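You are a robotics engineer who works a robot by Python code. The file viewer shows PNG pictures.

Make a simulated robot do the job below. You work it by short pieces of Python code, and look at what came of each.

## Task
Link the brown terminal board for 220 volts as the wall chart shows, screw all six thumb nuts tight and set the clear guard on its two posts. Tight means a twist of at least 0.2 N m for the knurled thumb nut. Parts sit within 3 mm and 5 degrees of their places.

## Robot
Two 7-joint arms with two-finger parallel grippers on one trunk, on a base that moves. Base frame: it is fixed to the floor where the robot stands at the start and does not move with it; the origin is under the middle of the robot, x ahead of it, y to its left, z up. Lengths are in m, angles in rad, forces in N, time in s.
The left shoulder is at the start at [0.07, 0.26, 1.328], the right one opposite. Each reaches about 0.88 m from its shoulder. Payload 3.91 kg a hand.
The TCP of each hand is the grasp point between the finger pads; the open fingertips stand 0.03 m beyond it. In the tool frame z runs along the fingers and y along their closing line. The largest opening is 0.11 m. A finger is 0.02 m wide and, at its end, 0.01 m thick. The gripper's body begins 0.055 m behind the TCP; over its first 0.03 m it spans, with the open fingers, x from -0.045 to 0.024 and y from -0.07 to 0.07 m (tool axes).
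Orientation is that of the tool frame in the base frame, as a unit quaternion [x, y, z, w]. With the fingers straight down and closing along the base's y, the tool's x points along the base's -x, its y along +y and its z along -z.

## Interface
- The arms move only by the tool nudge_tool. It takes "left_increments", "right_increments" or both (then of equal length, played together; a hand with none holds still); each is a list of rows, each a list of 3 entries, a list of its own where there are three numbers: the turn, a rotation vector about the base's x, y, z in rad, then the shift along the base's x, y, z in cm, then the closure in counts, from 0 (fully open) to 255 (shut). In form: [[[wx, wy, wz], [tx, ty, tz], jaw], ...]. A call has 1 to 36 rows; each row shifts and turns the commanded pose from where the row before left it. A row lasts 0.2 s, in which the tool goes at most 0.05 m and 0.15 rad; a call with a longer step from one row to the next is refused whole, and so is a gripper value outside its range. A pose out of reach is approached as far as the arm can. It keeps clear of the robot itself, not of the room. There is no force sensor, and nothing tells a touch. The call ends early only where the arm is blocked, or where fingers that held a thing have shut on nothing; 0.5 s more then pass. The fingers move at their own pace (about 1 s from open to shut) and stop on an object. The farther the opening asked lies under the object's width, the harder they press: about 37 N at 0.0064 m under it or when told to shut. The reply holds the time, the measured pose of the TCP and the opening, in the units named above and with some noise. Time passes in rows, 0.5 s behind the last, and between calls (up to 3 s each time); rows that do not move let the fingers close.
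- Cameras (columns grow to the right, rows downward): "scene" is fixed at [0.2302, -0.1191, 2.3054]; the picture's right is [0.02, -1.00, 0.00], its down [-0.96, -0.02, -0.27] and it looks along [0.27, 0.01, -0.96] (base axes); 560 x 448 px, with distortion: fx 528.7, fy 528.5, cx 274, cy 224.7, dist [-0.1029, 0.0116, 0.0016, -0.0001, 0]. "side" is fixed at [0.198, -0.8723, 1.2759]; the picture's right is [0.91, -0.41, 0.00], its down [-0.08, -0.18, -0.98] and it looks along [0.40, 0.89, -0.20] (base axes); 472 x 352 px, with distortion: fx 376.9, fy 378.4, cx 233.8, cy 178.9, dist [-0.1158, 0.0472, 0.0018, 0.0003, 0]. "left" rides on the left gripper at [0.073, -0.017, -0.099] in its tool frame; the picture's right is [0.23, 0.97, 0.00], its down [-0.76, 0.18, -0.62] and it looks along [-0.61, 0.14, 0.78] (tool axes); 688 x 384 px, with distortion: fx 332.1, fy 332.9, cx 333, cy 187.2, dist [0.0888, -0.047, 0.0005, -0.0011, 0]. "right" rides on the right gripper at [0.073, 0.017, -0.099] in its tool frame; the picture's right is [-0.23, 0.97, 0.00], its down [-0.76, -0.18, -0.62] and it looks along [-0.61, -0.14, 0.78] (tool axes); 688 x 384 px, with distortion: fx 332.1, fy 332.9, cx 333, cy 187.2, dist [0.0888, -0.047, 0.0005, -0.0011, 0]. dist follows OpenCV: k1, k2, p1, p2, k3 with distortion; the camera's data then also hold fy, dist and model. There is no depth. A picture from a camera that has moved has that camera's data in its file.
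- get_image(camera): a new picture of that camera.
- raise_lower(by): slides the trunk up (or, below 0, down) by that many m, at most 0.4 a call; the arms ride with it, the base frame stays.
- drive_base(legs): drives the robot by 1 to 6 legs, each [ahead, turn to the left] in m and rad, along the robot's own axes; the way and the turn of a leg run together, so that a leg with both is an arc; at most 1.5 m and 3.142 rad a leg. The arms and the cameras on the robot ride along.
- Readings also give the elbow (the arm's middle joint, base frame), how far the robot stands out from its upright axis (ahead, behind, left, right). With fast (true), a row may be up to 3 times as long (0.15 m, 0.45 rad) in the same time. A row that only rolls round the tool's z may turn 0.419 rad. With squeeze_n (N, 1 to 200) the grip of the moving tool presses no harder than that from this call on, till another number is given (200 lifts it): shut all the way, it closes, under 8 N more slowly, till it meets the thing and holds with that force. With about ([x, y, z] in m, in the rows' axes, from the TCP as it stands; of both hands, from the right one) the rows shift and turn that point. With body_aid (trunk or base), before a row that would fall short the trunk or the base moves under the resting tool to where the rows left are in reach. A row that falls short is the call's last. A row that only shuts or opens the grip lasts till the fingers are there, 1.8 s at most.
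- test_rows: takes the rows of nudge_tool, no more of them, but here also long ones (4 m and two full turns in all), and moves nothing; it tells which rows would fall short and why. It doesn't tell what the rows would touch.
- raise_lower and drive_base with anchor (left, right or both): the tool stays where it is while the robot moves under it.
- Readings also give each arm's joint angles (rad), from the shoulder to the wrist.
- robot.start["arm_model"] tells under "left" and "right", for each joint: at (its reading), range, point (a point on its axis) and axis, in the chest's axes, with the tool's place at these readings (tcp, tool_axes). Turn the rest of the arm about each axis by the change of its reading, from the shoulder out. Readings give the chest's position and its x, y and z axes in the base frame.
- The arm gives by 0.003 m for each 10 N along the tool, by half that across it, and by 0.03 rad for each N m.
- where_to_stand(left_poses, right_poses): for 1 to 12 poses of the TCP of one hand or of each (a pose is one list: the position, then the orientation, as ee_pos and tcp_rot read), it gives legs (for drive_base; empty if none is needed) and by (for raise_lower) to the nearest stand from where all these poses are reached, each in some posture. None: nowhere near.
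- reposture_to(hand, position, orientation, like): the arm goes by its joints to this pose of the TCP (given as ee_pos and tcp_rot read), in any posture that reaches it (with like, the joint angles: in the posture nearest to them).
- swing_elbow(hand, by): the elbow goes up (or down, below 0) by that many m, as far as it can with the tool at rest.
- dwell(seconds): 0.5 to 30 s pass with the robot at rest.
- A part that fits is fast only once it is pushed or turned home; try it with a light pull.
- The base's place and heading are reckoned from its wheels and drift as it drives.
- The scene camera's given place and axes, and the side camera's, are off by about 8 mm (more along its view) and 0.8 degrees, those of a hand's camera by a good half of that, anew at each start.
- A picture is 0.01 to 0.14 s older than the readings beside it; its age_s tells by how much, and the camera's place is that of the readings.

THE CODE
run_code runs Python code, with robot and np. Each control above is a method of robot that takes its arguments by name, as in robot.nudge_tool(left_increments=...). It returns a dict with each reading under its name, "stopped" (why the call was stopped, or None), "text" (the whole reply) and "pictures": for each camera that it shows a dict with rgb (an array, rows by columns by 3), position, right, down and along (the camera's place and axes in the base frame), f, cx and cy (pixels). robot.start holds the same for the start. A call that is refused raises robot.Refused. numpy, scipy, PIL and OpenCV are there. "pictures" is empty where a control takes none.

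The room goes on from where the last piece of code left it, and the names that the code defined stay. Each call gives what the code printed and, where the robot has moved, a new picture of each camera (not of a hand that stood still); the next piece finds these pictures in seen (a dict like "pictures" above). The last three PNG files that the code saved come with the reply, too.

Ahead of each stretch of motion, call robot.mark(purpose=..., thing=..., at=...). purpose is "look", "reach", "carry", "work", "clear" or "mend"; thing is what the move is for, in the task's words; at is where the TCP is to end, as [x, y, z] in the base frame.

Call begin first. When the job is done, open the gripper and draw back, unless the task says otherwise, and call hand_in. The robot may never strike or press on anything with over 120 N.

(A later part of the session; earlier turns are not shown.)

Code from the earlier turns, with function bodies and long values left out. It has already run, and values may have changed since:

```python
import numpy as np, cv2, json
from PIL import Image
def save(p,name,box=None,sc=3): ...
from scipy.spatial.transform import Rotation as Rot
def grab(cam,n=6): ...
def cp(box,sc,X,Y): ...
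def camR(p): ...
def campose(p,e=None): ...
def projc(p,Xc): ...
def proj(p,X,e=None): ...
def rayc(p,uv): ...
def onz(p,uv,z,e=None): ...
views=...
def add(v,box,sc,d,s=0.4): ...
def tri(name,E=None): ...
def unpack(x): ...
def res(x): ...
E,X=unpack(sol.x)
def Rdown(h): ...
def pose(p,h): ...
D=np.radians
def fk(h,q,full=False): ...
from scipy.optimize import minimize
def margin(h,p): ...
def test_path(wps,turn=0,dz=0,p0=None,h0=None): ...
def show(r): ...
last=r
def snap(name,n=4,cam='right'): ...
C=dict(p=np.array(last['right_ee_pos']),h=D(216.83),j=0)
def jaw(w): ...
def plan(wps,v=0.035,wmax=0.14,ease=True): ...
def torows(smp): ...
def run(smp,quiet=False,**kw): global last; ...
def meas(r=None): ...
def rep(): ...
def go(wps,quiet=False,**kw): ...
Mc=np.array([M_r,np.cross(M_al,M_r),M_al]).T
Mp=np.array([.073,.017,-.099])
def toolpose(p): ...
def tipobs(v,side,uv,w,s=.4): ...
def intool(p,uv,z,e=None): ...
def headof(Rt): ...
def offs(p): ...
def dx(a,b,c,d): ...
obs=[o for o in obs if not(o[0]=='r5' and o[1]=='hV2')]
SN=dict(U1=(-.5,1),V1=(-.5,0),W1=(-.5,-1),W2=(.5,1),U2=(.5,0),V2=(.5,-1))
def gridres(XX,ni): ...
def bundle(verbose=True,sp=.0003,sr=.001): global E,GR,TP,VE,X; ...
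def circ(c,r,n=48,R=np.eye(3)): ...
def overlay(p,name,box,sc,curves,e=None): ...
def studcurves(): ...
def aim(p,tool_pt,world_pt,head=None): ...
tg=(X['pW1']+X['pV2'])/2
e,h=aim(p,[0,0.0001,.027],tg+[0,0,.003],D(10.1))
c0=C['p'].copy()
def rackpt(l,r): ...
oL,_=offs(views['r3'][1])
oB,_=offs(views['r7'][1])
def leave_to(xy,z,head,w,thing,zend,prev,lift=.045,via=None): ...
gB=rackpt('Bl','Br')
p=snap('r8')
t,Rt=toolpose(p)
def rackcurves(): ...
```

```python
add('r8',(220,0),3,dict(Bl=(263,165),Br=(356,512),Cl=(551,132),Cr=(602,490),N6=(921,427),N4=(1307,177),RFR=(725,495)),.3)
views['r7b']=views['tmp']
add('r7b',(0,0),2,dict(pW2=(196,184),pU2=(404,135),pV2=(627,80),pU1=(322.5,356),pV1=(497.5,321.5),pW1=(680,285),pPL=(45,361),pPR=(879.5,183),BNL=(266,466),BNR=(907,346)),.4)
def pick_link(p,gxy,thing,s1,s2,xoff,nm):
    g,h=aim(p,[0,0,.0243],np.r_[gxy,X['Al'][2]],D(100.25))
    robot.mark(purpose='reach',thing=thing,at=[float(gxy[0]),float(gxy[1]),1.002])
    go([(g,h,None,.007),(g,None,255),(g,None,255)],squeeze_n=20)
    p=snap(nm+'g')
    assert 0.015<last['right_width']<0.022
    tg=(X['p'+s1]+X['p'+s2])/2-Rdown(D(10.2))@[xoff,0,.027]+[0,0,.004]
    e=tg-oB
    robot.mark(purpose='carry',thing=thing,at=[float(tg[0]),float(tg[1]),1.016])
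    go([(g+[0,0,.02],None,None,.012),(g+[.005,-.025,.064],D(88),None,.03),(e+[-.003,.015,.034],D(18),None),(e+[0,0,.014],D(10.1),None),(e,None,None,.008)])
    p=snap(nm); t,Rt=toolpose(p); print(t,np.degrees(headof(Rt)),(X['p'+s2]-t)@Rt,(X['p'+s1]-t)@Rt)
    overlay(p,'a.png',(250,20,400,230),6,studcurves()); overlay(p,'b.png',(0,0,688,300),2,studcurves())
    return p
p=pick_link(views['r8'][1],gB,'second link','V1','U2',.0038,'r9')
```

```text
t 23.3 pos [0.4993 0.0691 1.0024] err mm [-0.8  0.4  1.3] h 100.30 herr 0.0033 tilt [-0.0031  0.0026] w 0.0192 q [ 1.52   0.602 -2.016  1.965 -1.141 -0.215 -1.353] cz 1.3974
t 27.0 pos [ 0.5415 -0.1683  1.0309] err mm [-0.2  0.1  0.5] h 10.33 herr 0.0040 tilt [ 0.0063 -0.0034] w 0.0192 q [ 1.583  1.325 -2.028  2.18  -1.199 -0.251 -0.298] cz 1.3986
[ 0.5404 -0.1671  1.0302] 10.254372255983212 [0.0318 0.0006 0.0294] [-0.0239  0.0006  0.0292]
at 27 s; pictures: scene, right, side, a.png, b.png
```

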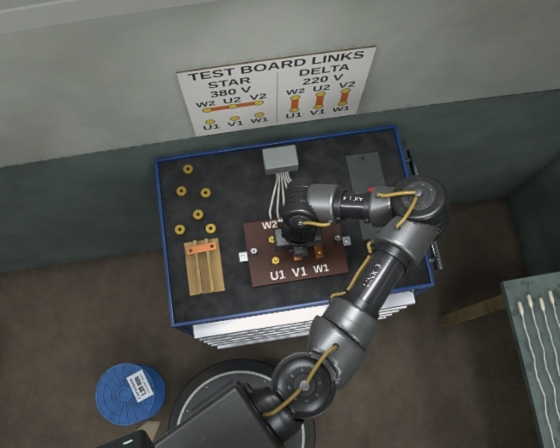

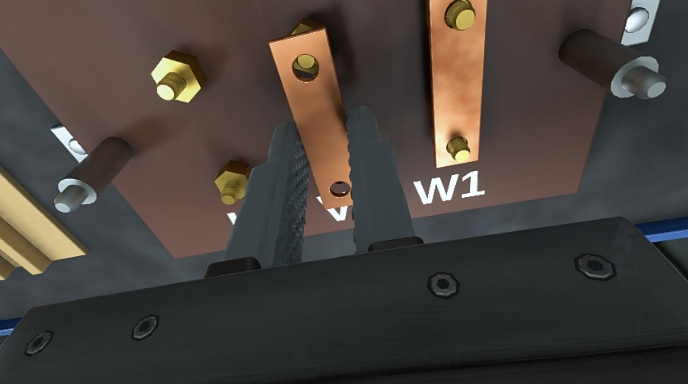

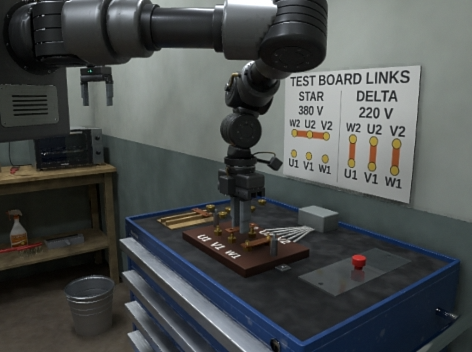

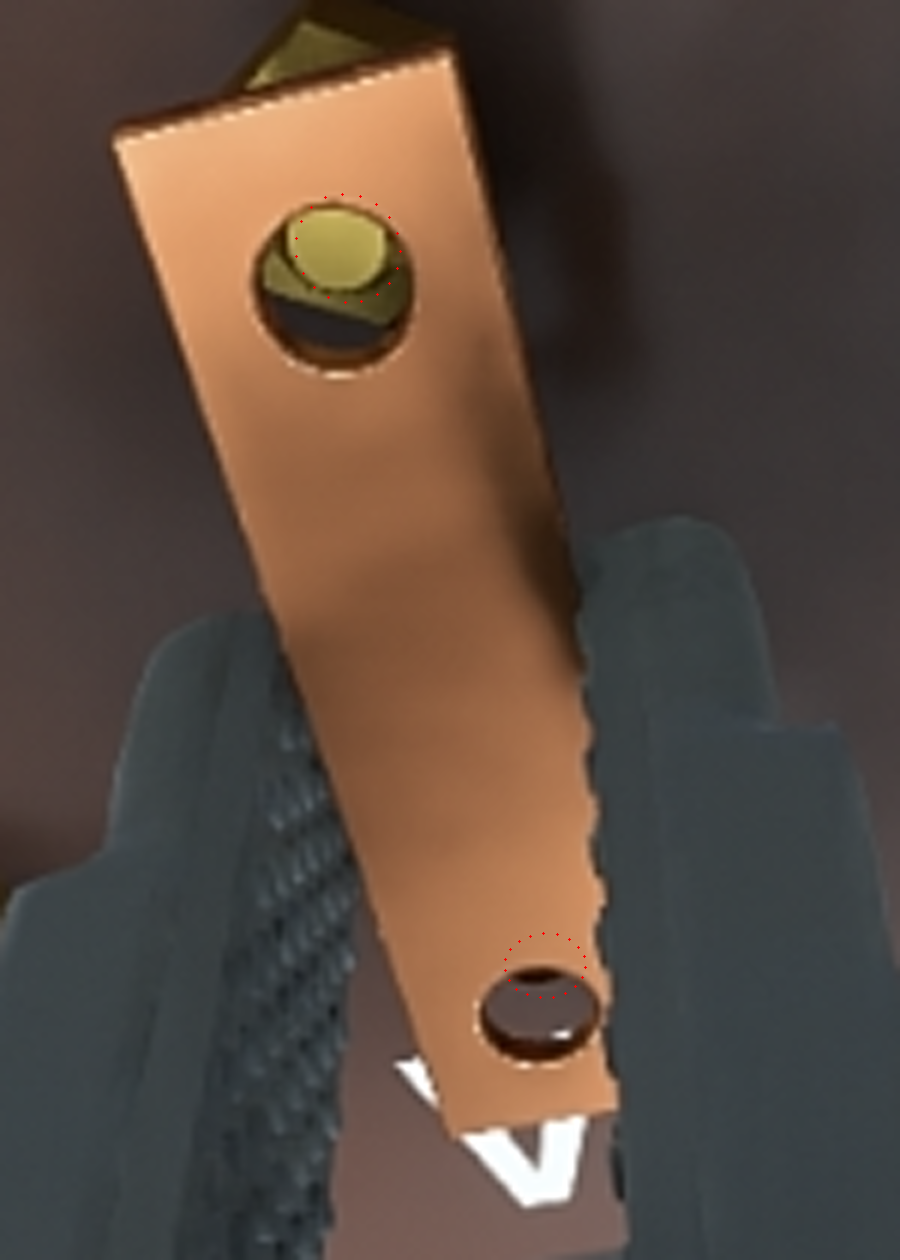

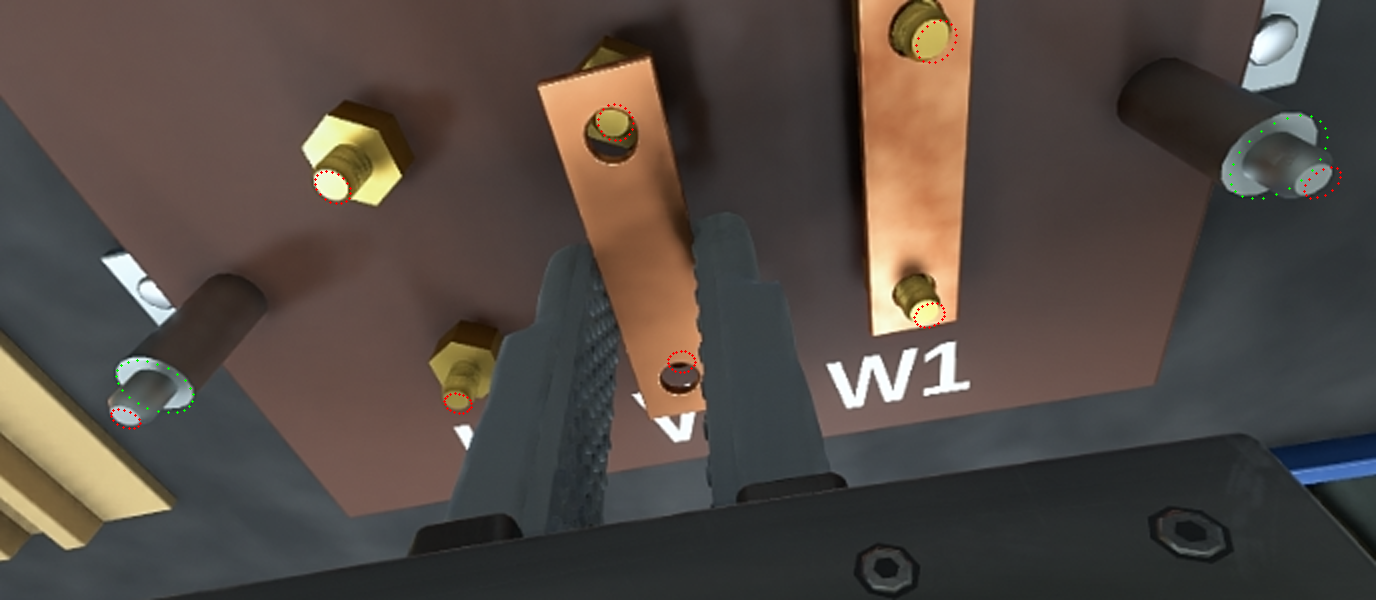

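```python
add('r9',(250,20),6,dict(pU2=(337,239)),.3)
add('r9',(0,0),2,dict(pW2=(331,184),pU1=(456,399),pV2=(930,38),pW1=(926,313),pPL=(125,415.5),pPR=(1313,179),BNL=(353,516),BNR=(1153,384)),.35)
bundle(sp=.0005,sr=.0015)
def true_tool(p,ve):
    c,R=campose(p,E['right']+ve); e=E['right']; Rt=R@(Mc@Rot.from_rotvec(e[3:]).as_matrix()).T
    return c-Rt@(Mp+Mc@e[:3]),Rt
for v in ['r2','r3','r4','r8','r5','r6','r7','r7b','r9']:
    p=views[v][1]; t,Rt=true_tool(p,VE[v]); print(v,'true-cmd',(t-p['cmd'][0])*1e3,'cam-cmd',offs(p)[0]*1e3,'read-cmd',(p['tcp']-p['cmd'][0])*1e3,Rt[:2,2])
print((X['pU2']-t)@Rt,(X['pV1']-t)@Rt)
uv=[cp((250,20),6,334,288),cp((250,20),6,539,1015)]
for z in (.023,.024,.025):
    h=intool(p,uv,z); print(h,np.linalg.norm(h[0]-h[1]))
print(X['Al'],X['hU2'],X['pU2'],X['N6'])
```

```text
E right [ 0.0026 -0.0006  0.0057 -0.0041 -0.0003  0.0004] sd [0.0003 0.0008 0.0009 0.0013 0.0013 0.0013] TP [0.0097 0.0009 0.0302] grid (np.complex128(0.5447863286847188-0.16695876609145577j), np.float64(0.05576605335729569), np.float64(10.228634814654166), np.float64(0.10662098191781688))
scene0 rms 0.12 [0.] []
side0 rms 0.27 [0.] []
right0 rms 0.22 [-0.3 -1.3  1.  -2.2  2.  -1.6] []
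left0 rms 0.11 [ 0.5  1.7 -1.  -1.6 -1.2 -1.2] []
r1 rms 0.29 [-0.2  0.2 -0.3  0.2 -0.3 -0.9] [('pPL', array([-0.1,  1.1]))]
r2 rms 0.15 [ 0.1 -0.2  1.2  0.8 -0.4  0.1] []
r3 rms 0.12 [-0.3  0.2 -0.  -0.5 -0.2  0.1] []
r4 rms 0.03 [ 0.9 -0.5 -0.4  0.7  0.8  0.2] []
r5 rms 0.18 [-0.2 -0.1  0.2  1.1  0.2 -0.1] []
r7 rms 0.04 [-0.4  0.2  0.2 -0.1 -0.4 -0.1] []
r6 rms 0.22 [ 0.  -0.1 -0.1 -0.3  0.8 -0.3] []
r8 rms 0.12 [-0.2 -0.1 -0.2 -0.3 -0.3  0.2] []
r7b rms 0.28 [ 0.3 -0.1  0.3 -0.6 -0.1  0.1] []
r9 rms 0.43 [ 0.5  0.4 -0.7 -0.9 -0.3  0.4] [('BNL', array([-1.4,  0.1]))]
r2 true-cmd [-1.0633 -0.3327 -0.054 ] cam-cmd [-1.0207  0.2339  1.0571] read-cmd [0.2043 0.7495 0.3   ] [-0.0015 -0.0038]
r3 true-cmd [-1.4595  0.3676 -0.4393] cam-cmd [-1.1159  0.5238 -0.6066] read-cmd [-0.1934  0.8694 -0.3429] [ 0.0006 -0.0023]
r4 true-cmd [-1.6567  0.9662 -0.0552] cam-cmd [-2.6347  0.3294  0.0457] read-cmd [-0.2934  1.1694 -0.7429] [ 0.0001 -0.0032]
r8 true-cmd [-0.7546  0.6344  1.4248] cam-cmd [-0.5061  0.442   1.3649] read-cmd [-0.5327  0.3538  1.5   ] [-0.0016  0.0003]
r5 true-cmd [-2.3749  0.6017  1.1503] cam-cmd [-2.4313  0.4026  1.4565] read-cmd [-1.4465  1.4424  1.3457] [ 0.0049 -0.0008]
r6 true-cmd [-1.8103  1.0718  1.5939] cam-cmd [-1.8494  1.1769  1.5625] read-cmd [-1.2271 -0.1086  2.0948] [ 0.0028 -0.0007]
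r7 true-cmd [-1.1867  1.0477  1.5241] cam-cmd [-0.9084  0.6116  1.5464] read-cmd [-1.7271  0.0914  1.7948] [ 0.0005 -0.0013]
r7b true-cmd [-1.8226  1.0896  0.843 ] cam-cmd [-1.681   1.3534  1.0896] read-cmd [-1.3271  0.4914  1.9948] [0.0022 0.0012]
r9 true-cmd [-1.2832  0.8171  0.7496] cam-cmd [-1.2885  1.2764 -0.1801] read-cmd [-0.1967  0.1031  0.4818] [ 0.0038 -0.0026]
[0.0322 0.     0.0304] [-0.0236  0.0001  0.0302]
[[ 0.0319  0.0002  0.023 ]
 [-0.0238  0.0001  0.023 ]] 0.055647149292434715
[[ 0.0315  0.      0.024 ]
 [-0.0246 -0.0001  0.024 ]] 0.05612209424971707
[[ 0.0312 -0.0001  0.025 ]
 [-0.0254 -0.0002  0.025 ]] 0.05659703920699946
[0.4444 0.0867 0.9782] [ 0.5722 -0.162   0.9895] [ 0.5722 -0.162   1.0009] [0.5916 0.0543 0.974 ]
at 27 s; pictures: none, as the robot has not moved
```

```python
c0=C['p'].copy()
go([(c0+[.0002,0,-.0154],None,None,.0045)])
p=snap('r10'); overlay(p,'a.png',(250,20,400,230),5,studcurves())
```

```text
t 28.0 pos [ 0.54   -0.1677  1.015 ] err mm [-1.9  0.7 -0. ] h 10.33 herr 0.0040 tilt [ 0.0063 -0.0034] w 0.0192 q [ 1.59   1.304 -2.103  2.157 -1.129 -0.278 -0.318] cz 1.3981
at 28 s; pictures: scene, right, side, a.png
```

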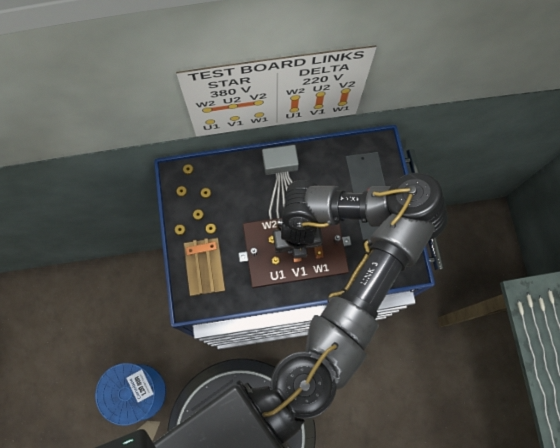

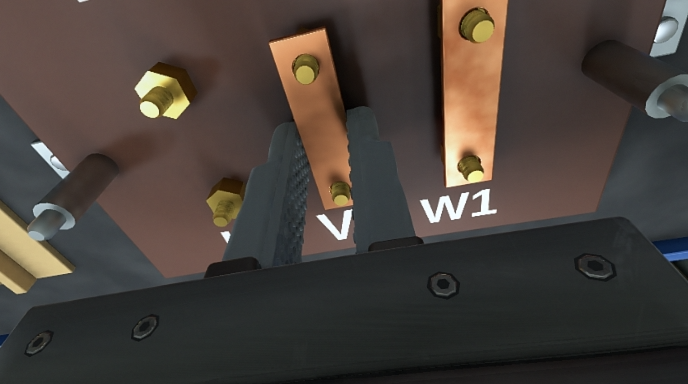

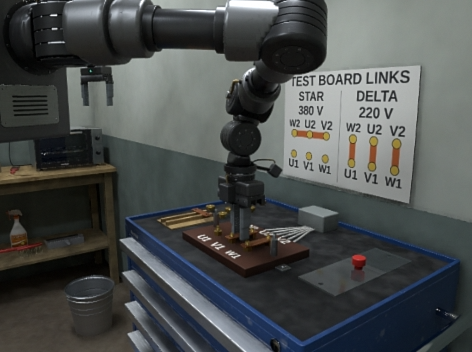

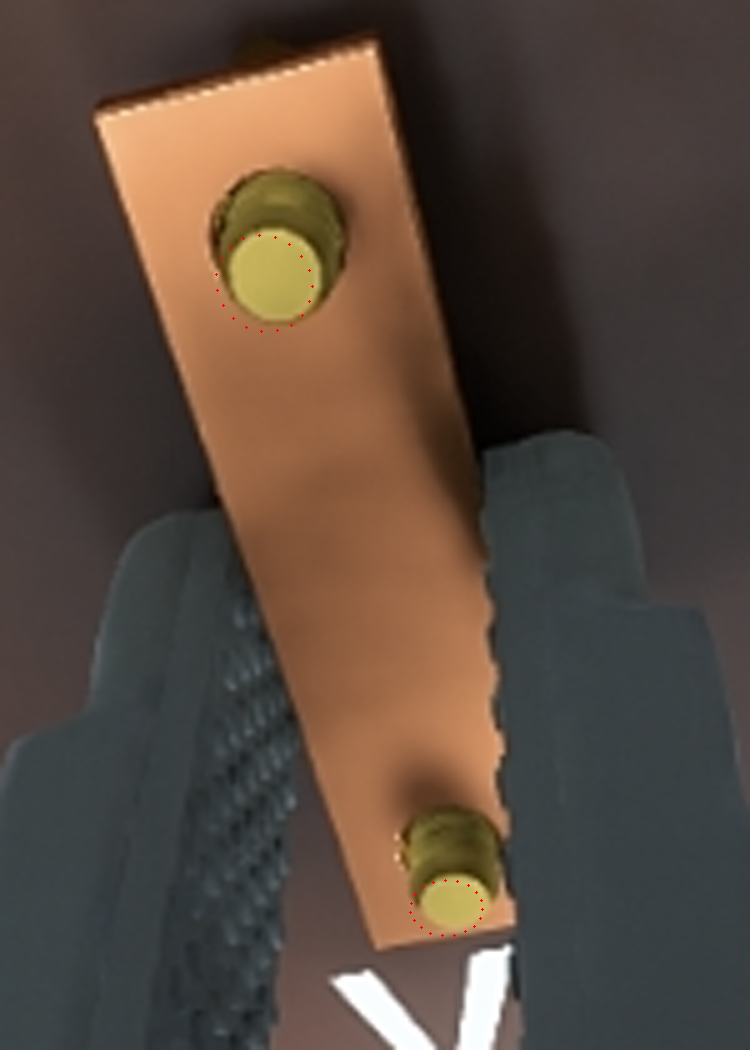

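```python
gC=rackpt('Cl','Cr'); print(gC)
oL=np.array([-.0007,.0005,.0012]); oB=np.array([-.001,.0007,.0005])
leave_to(gC-oL[:2],1.0145,D(100.2),.028,'third link',1.002,'second link',lift=.055)
p=snap('r11'); t,Rt=toolpose(p); print(t,np.degrees(headof(Rt)),(X['Cl']-t)@Rt,(X['Cr']-t)@Rt,(np.r_[gC,.978]-t)@Rt)
overlay(p,'a.png',(220,0,688,240),3,rackcurves())
```

```text
[0.5366 0.0759]
t 33.0 pos [0.536  0.0771 1.0159] err mm [-1.3  1.7  1.4] h 100.30 herr 0.0018 tilt [ 0.0015 -0.0013] w 0.028 q [ 1.557  0.616 -2.007  1.862 -1.147 -0.134 -1.459] cz 1.3991
[0.5346 0.0768 1.016 ] 100.33318584588899 [0.026  0.0005 0.0378] [-0.0298  0.0033  0.0378] [-0.0013  0.0019  0.038 ]
at 33 s; pictures: scene, right, side, b.png, a.png
```

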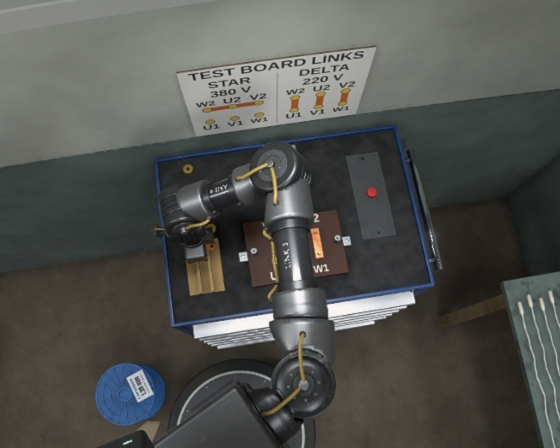

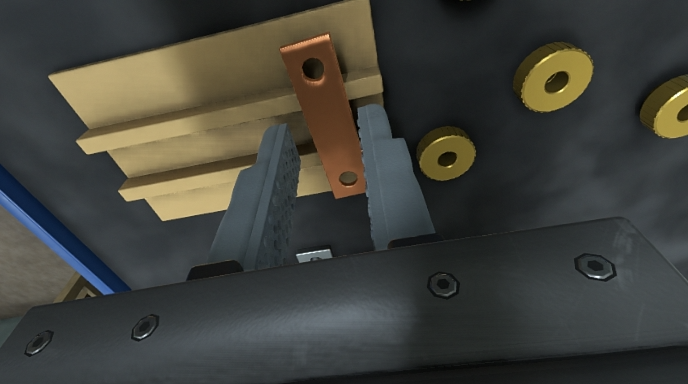

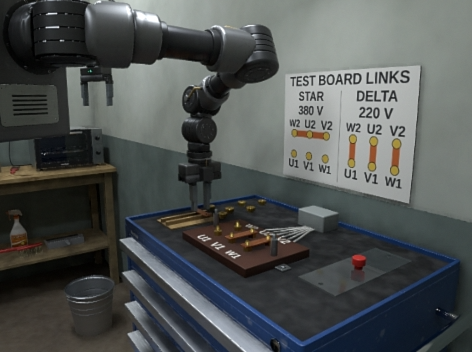

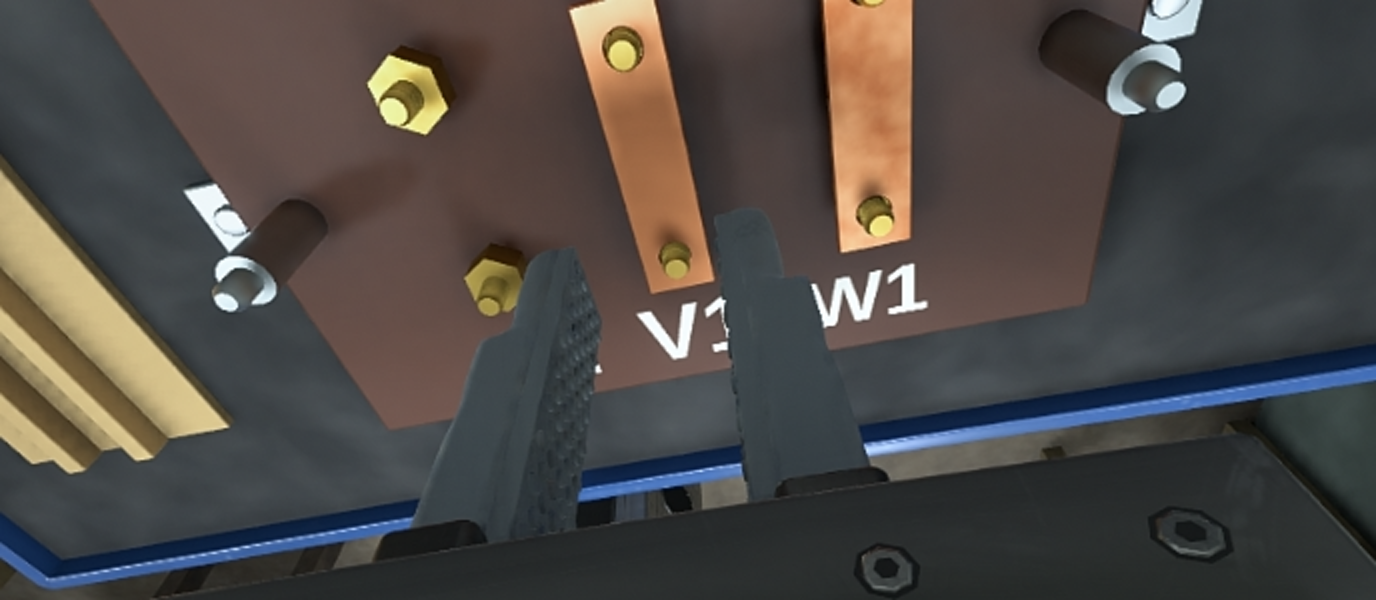

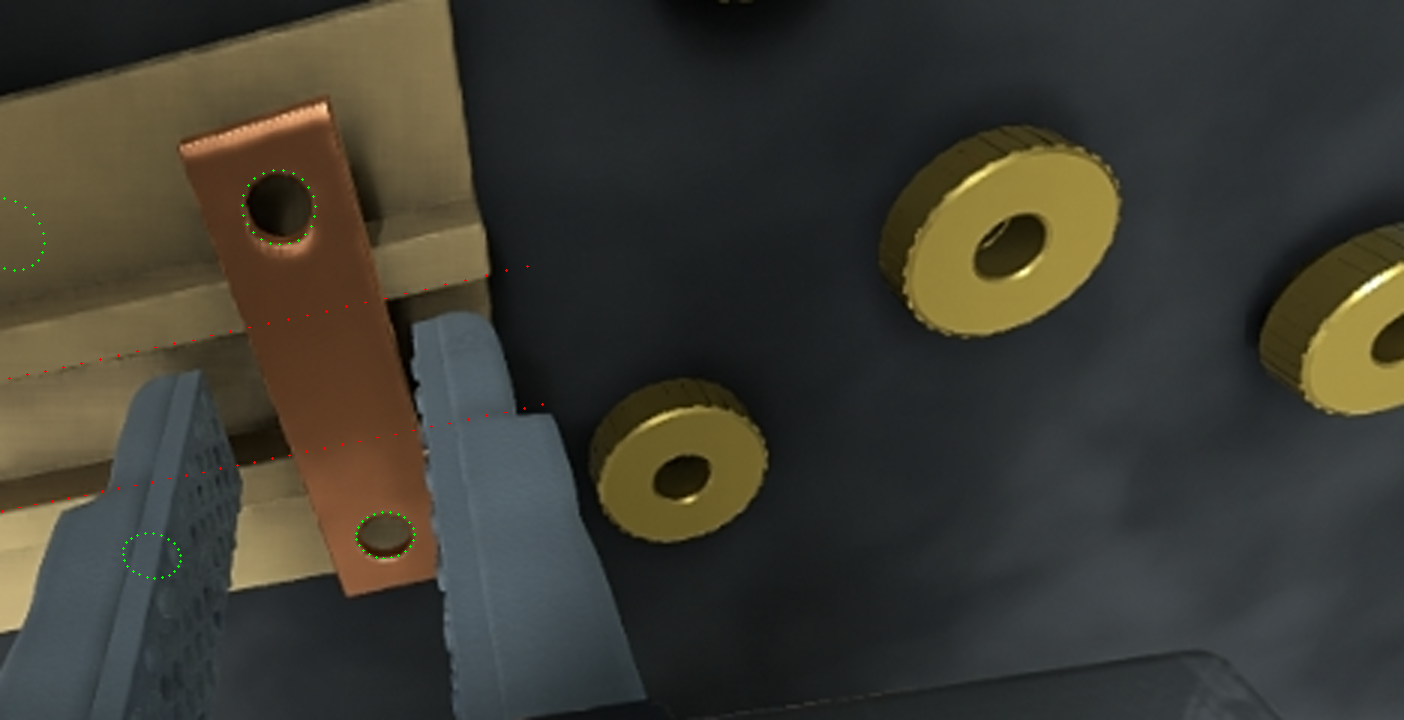

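```python
add('r11',(220,0),3,dict(Cl=(281,210),Cr=(385,536),N6=(682,478),N4=(1010,247)),.3)
p=pick_link(views['r11'][1],gC,'third link','U1','W2',-.0006,'r12')
```

```text
t 34.7 pos [0.5381 0.0744 1.0026] err mm [-1.3 -0.1  1.6] h 100.30 herr 0.0032 tilt [-0.0013 -0.0015] w 0.0192 q [ 1.529  0.616 -2.014  1.833 -1.127 -0.148 -1.487] cz 1.3991
t 38.4 pos [ 0.5346 -0.1114  1.0317] err mm [-1.9  1.2  0.3] h 10.21 herr 0.0020 tilt [ 0.0004 -0.004 ] w 0.0192 q [ 1.573  1.154 -2.012  2.183 -1.206 -0.248 -0.122] cz 1.3986
[ 0.5346 -0.1109  1.0324] 10.208634159863069 [0.028  0.001  0.0315] [-0.0277  0.0011  0.0316]
at 38 s; pictures: scene, right, side, a.png, b.png
```

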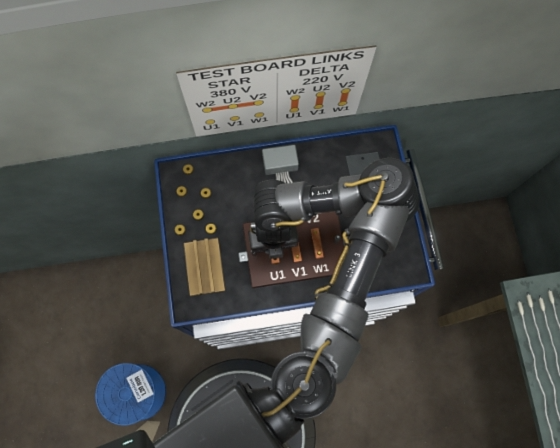

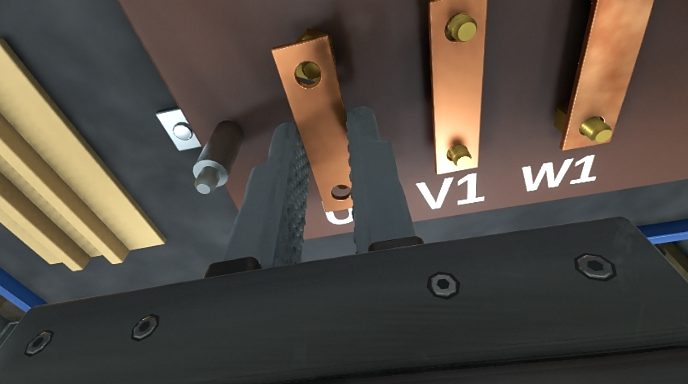

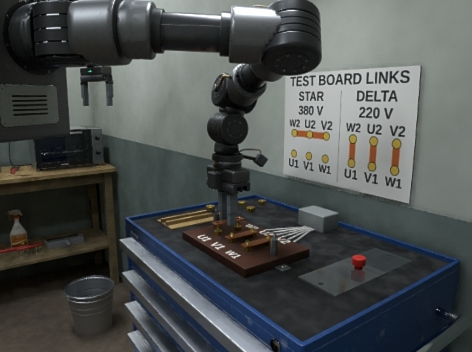

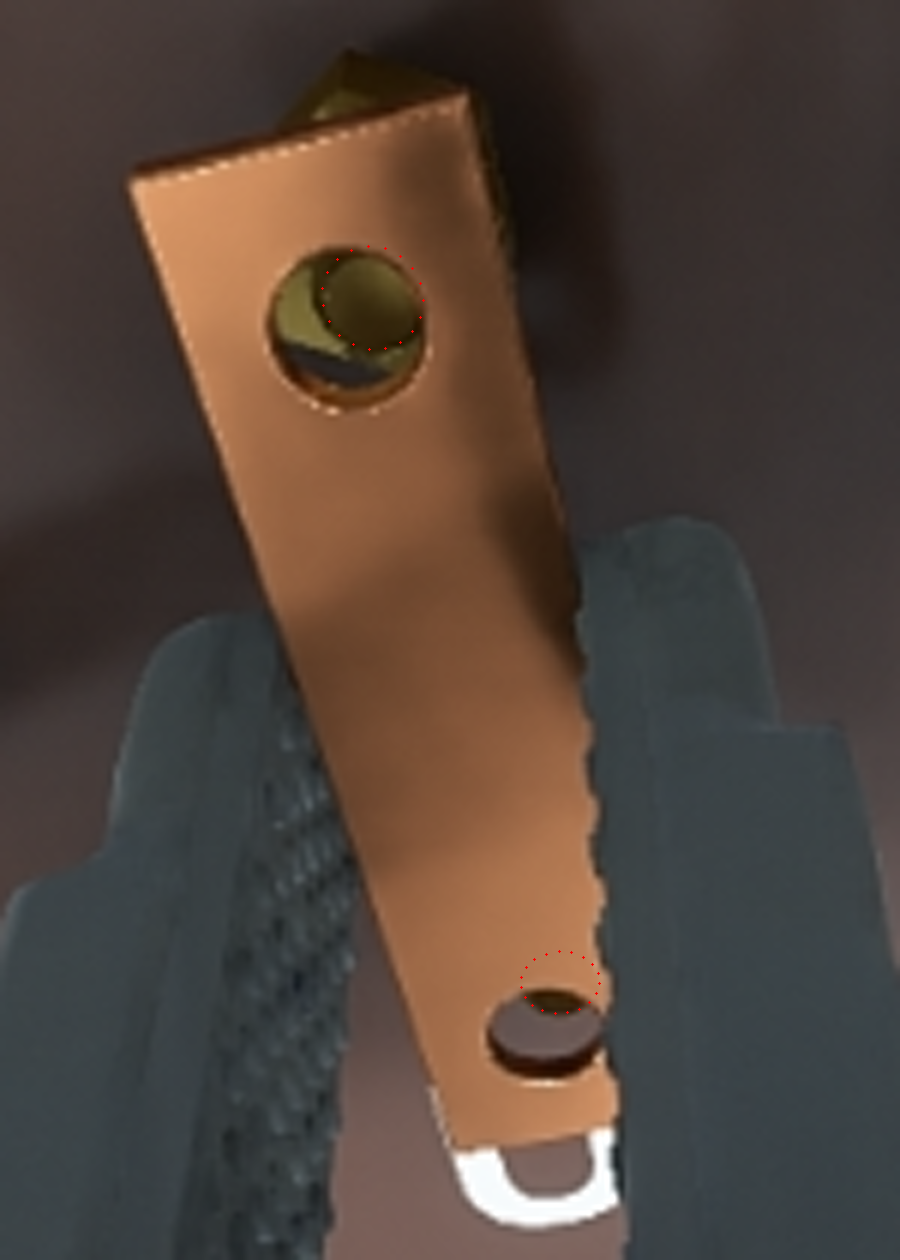

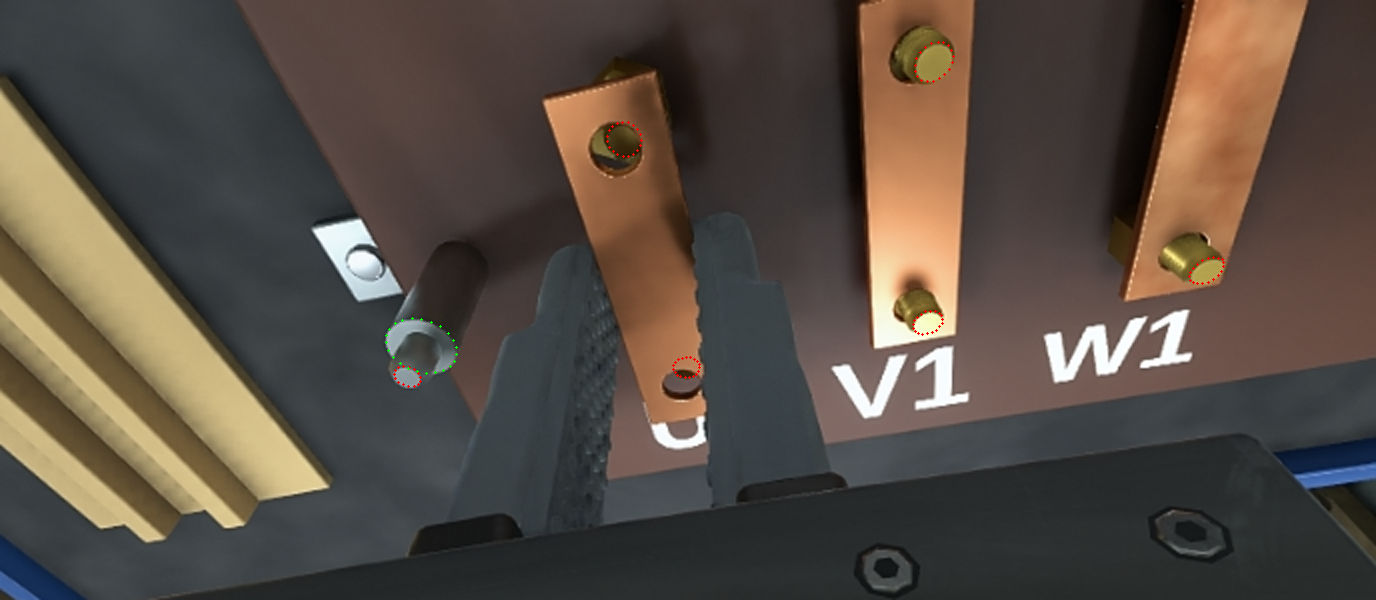

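```python
p=views['r12'][1]
add('r12',(0,0),2,dict(pU2=(932.5,62.5),pV1=(927,323),pW1=(1206,271),pPL=(407,377),tL=(365,263)),.35)
uv=[cp((250,20),6,348,328),cp((250,20),6,546,1036)]
zs=np.arange(.021,.027,.0001); z=zs[np.argmin([abs(np.linalg.norm(np.subtract(*intool(p,uv,z)))-.0558) for z in zs])]; hl=intool(p,uv,z); print(hl)
m=hl.mean(0)
e,h=aim(p,[m[0],m[1],z+.003],(X['hU1']+X['hW2'])/2,D(10.22)); print(e-C['p'])
c0=C['p'].copy()
go([([e[0],e[1],c0[2]-.002],h,None),(e,None,None,.0045)])
p=snap('r13'); overlay(p,'a.png',(250,20,400,230),5,studcurves())
```

```text
[[ 0.0292  0.0002  0.0239]
 [-0.0266  0.      0.0239]]
[-0.001  -0.0012 -0.016 ]
t 39.8 pos [ 0.5344 -0.1136  1.0152] err mm [-1.1  0.2 -0.2] h 10.21 herr 0.0018 tilt [ 0.0025 -0.0058] w 0.0192 q [ 1.548  1.141 -2.049  2.157 -1.152 -0.278 -0.148] cz 1.3993
at 40 s; pictures: scene, right, side, a.png
```

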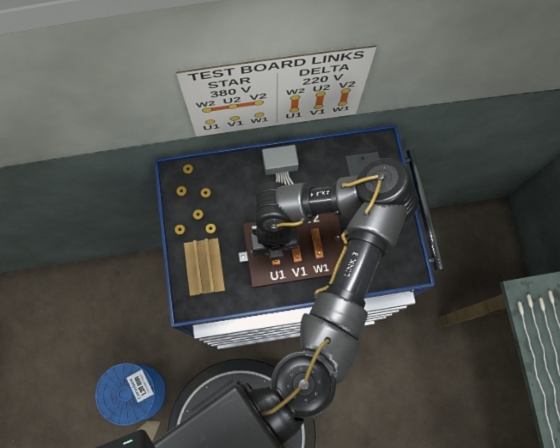

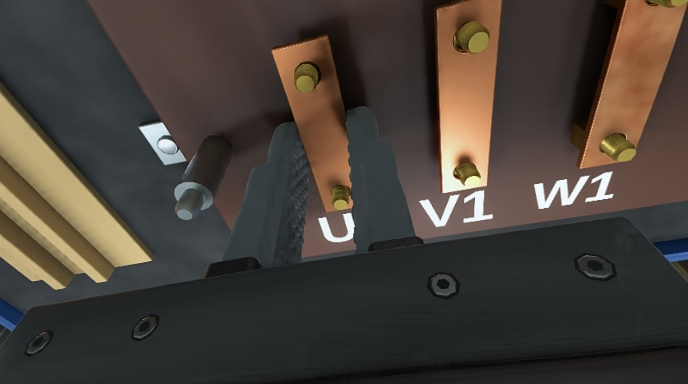

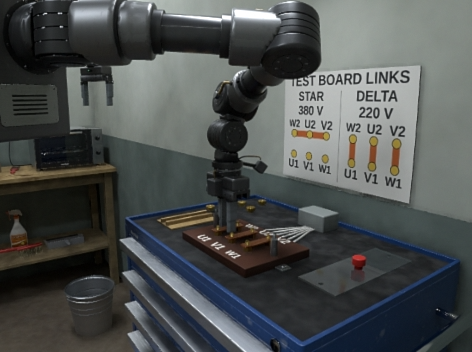

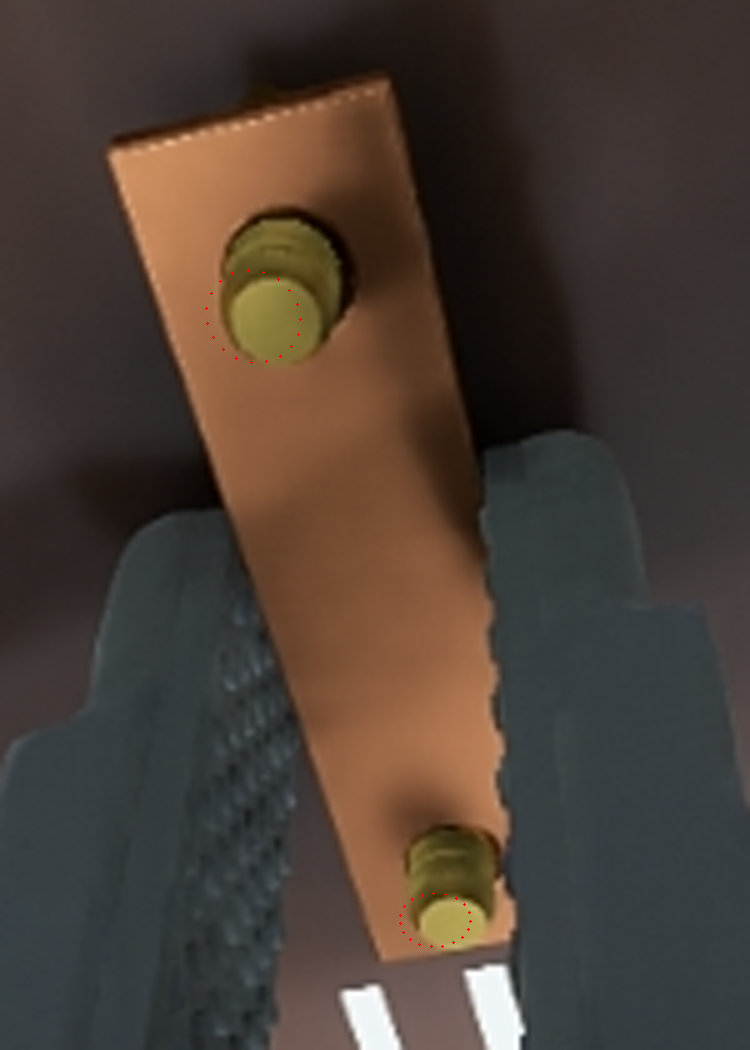

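```python
bundle(sp=.0005,sr=.0015,verbose=False)
print(E['right'],GR); print({k:X[k] for k in ['N1','N2','N3','N4','N5','N6','hU1','pU1','G3','RFR','BFL']})
p=views['r11'][1]; e=E['right']+VE['r11']
cv=[]
for k in ['N4','N6']:
    cv+=[(circ(X[k],.014,60),(255,0,0)),(circ(X[k],.0045,30),(255,0,0)),(circ(X[k]-[0,0,.009],.014,60),(0,255,255)),(circ(X[k]-[0,0,.014],.0045,30),(0,255,0))]
overlay(p,'a.png',(405,30,605,190),7,cv,e)
p=views['r2'][1]
uv=cp((420,0),6,835,961)
for z in (.958,.959,.96,.961,.962): print(z,proj(p,np.r_[X['BFL'][:2],z],E['right']+VE['r2']),uv)
```

```text
[ 0.0026 -0.0006  0.0057 -0.0042 -0.      0.0006] (np.complex128(0.5448249396532087-0.1669506548529518j), np.float64(0.05574717718141994), np.float64(10.23261798453391), np.float64(0.10657075358989154))
{'N1': array([0.7563, 0.1256, 0.9741]), 'N2': array([0.6929, 0.1388, 0.9741]), 'N3': array([0.6897, 0.0735, 0.9741]), 'N4': array([0.6291, 0.0898, 0.9741]), 'N5': array([0.5869, 0.1353, 0.9741]), 'N6': array([0.5916, 0.0543, 0.9741]), 'hU1': array([ 0.5075, -0.1171,  0.9895]), 'pU1': array([ 0.5075, -0.117 ,  1.0009]), 'G3': array([ 0.5736, -0.3448,  0.963 ]), 'RFR': array([0.569 , 0.0352, 0.9636]), 'BFL': array([ 0.6054, -0.03  ,  0.9783])}
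0.958 [557.4016 157.8411] [558.75 159.75]
0.959 [558.1134 158.6006] [558.75 159.75]
0.96 [558.8298 159.365 ] [558.75 159.75]
0.961 [559.5509 160.1342] [558.75 159.75]
0.962 [560.2767 160.9084] [558.75 159.75]
at 40 s; pictures: a.png
```

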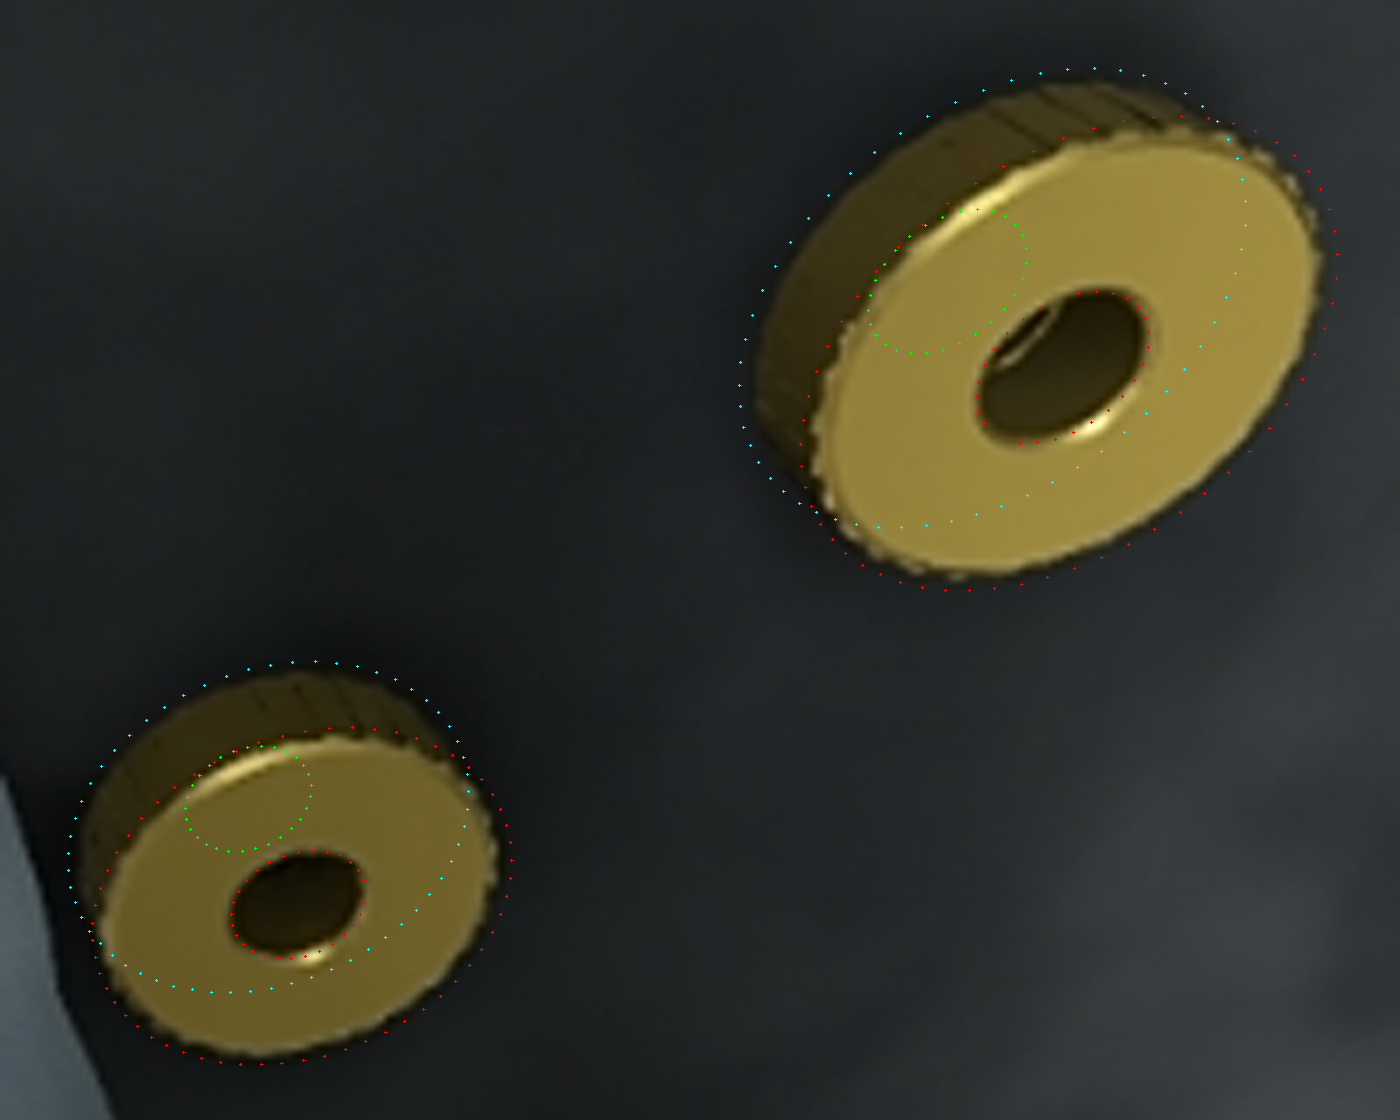

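```python
from scipy.ndimage import map_coordinates, gaussian_filter
def projt(p,Xt):
    e=E['right']; c=Mp+Mc@e[:3]; R=Mc@Rot.from_rotvec(e[3:]).as_matrix(); return projc(p,(np.asarray(Xt)-c)@R)
def samp(im,uv): return map_coordinates(im,[uv[...,1],uv[...,0]],order=1,mode='nearest')
RN=.0131
def nutfit(p,c0,freez=False,rng=.003):
    """centre of a nut's top face in the tool frame"""
    im=p['rgb'].astype(float); Y=gaussian_filter((im[...,0]+im[...,1])/2-.8*im[...,2],.6)
    a=np.linspace(0,2*np.pi,72,endpoint=False); u=np.c_[np.cos(a),np.sin(a),0*a]
    mo=np.abs(np.sin(a))<.75
    def sc(c):
        d=.0004
        g1=samp(Y,projt(p,c+u*(.0046+d)))-samp(Y,projt(p,c+u*(.0046-d)))
        g2=(samp(Y,projt(p,c+u*(RN-d)))-samp(Y,projt(p,c+u*(RN+d))))[mo]
        f=lambda g:np.sign(g)*np.sqrt(np.abs(g)+4)-2*np.sign(g)
        return f(g1).mean()+f(g2).mean()
    c0=np.array(c0,float); gs=np.arange(-rng,rng+1e-9,.0004)
    b=max(((sc(c0+[i,j,0]),i,j) for i in gs for j in gs)); c=c0+[b[1],b[2],0]
    ray=(c-Mp-Mc@E['right'][:3]); ray/=ray[2]
    if freez:
        s=minimize(lambda x:-sc(c+np.r_[x[:2],0]*1e-3+ray*x[2]*1e-3),np.zeros(3),method='Nelder-Mead',options=dict(initial_simplex=np.r_[np.zeros((1,3)),np.diag([.3,.3,1.5])],xatol=.01)); return c+np.r_[s.x[:2],0]*1e-3+ray*s.x[2]*1e-3,-s.fun
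    s=minimize(lambda x:-sc(c+np.r_[x,0]*1e-3),np.zeros(2),method='Nelder-Mead',options=dict(initial_simplex=[[0,0],[.3,0],[0,.3]],xatol=.01))
    return c+np.r_[s.x,0]*1e-3,-s.fun
def nutcurves(p,c):
    t,Rt=toolpose(p); return [(t+circ(c,RN,48)@Rt.T,(0,255,255)),(t+circ(c,.0046,24)@Rt.T,(0,255,255))]
def look_nut(k,nm):
    p=snap(nm); t,Rt=toolpose(p); c0=(X[k]-t)@Rt; c,s=nutfit(p,c0)
    print('pred',c0,'fit',c,round(s,1),'free',nutfit(p,c0,True)[0]); overlay(p,'a.png',(230,40,430,220),5,nutcurves(p,c)); return p,c
leave_to(X['N6'][:2]-oL[:2],1.008,D(158),.034,'first thumb nut',.994,'third link',lift=.055)
p,c=look_nut('N6','n1a')
```

```text
t 46.2 pos [0.5911 0.0537 1.0084] err mm [-1.2 -0.1  0.4] h 157.74 herr -0.0045 tilt [-0.0039  0.0008] w 0.0339 q [ 1.599  0.674 -2.096  1.723 -1.063 -0.049 -2.651] cz 1.3979
pred [-0.0006  0.0003  0.0362] fit [-0.0019  0.0007  0.0362] 7.3 free [-0.0018  0.0007  0.036 ]
at 46 s; pictures: scene, right, side, b.png, a.png
```

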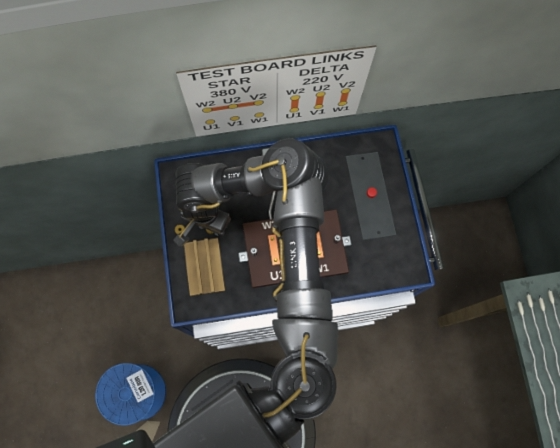

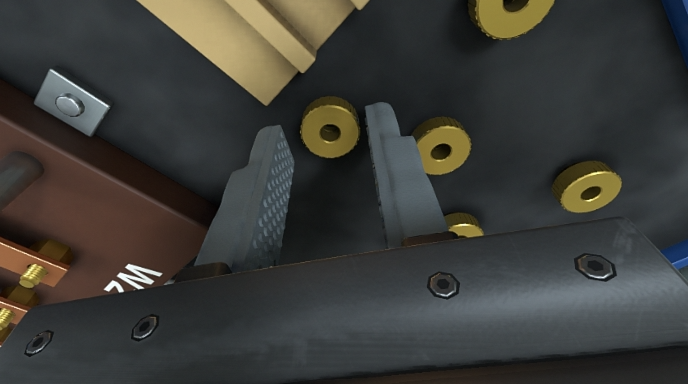

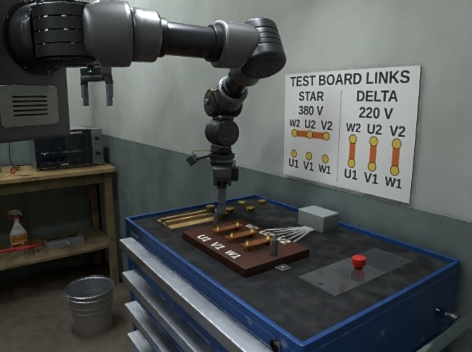

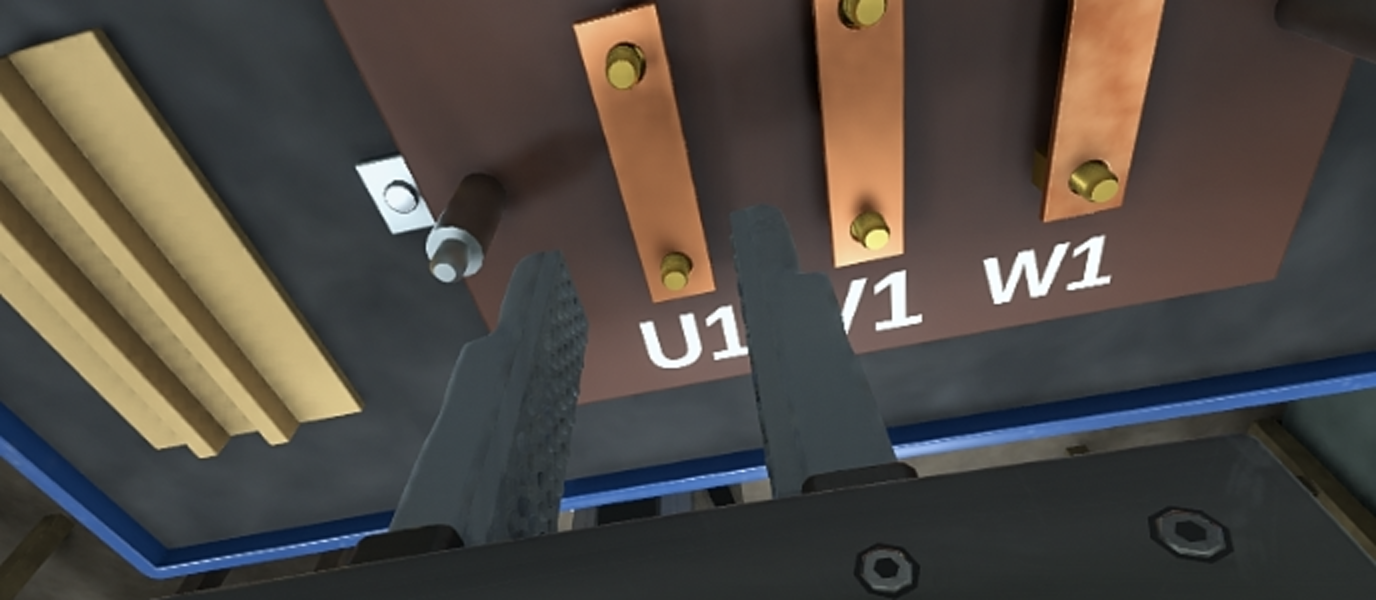

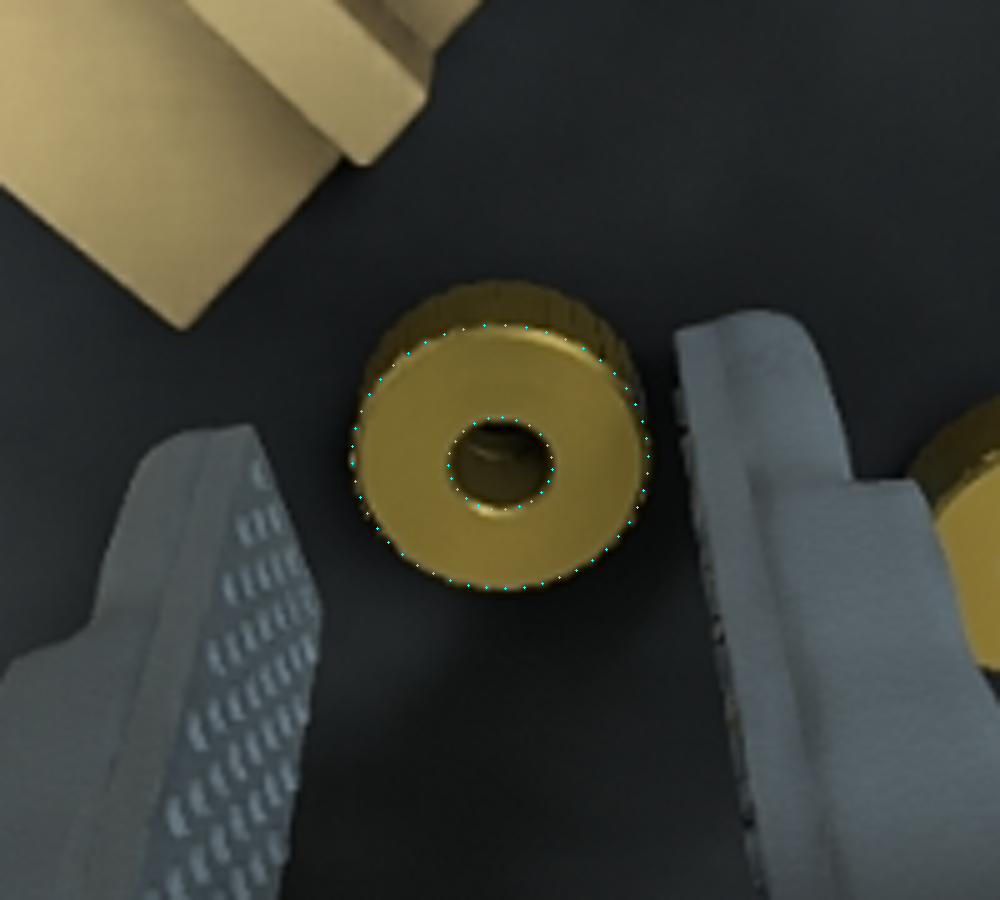

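```python
import time
def addnuts(v,ks):
    p=views[v][1]; t,Rt=toolpose(p); cv=[]
    for k in ks:
        c0=(X[k]-t)@Rt; c,s=nutfit(p,c0); print(k,np.round((c-c0)*1e3,1),round(s,1))
        if s>3: obs.append((v,k,projt(p,c),.25)); cv+=nutcurves(p,c)
    return cv
cv=addnuts('n1a',['N6','N4','N2'])
add('n1a',(230,40),5,dict(RFR=(183,332)),.3); add('n1a',(0,0),1,dict(tL=(68,105.5)),.6)
t0=time.time(); bundle(sp=.0006,sr=.0015,verbose=False); print(time.time()-t0,E['right'])
p=views['n1a'][1]; t,Rt=true_tool(p,VE['n1a']); print(t,t-C['p'],(X['N6']-t)@Rt)
overlay(p,'a.png',(0,0,688,330),2,cv)
for sh in (0,.01,.03,.1):
    try: print(sh,robot.test_rows(right_increments=[[[0,0,-.41],[0,0,-sh],C['j']]])['text'])
    except Exception as ex: print(sh,ex)
```

```text
N6 [-1.3  0.4  0. ] 7.3
N4 [-1.4  0.7  0. ] 7.7
N2 [-2.   0.9  0. ] 7.3
2.451569080352783 [ 0.0025 -0.0009  0.0055 -0.0045  0.0005  0.0002]
[0.5905 0.0543 1.0096] [-0.0018  0.0005  0.0016] [-0.0013  0.0008  0.0355]
0 every row is in reach
0.01 every row is in reach
0.03 every row is in reach
0.1 every row is in reach
at 46 s; pictures: scene, side, a.png
```

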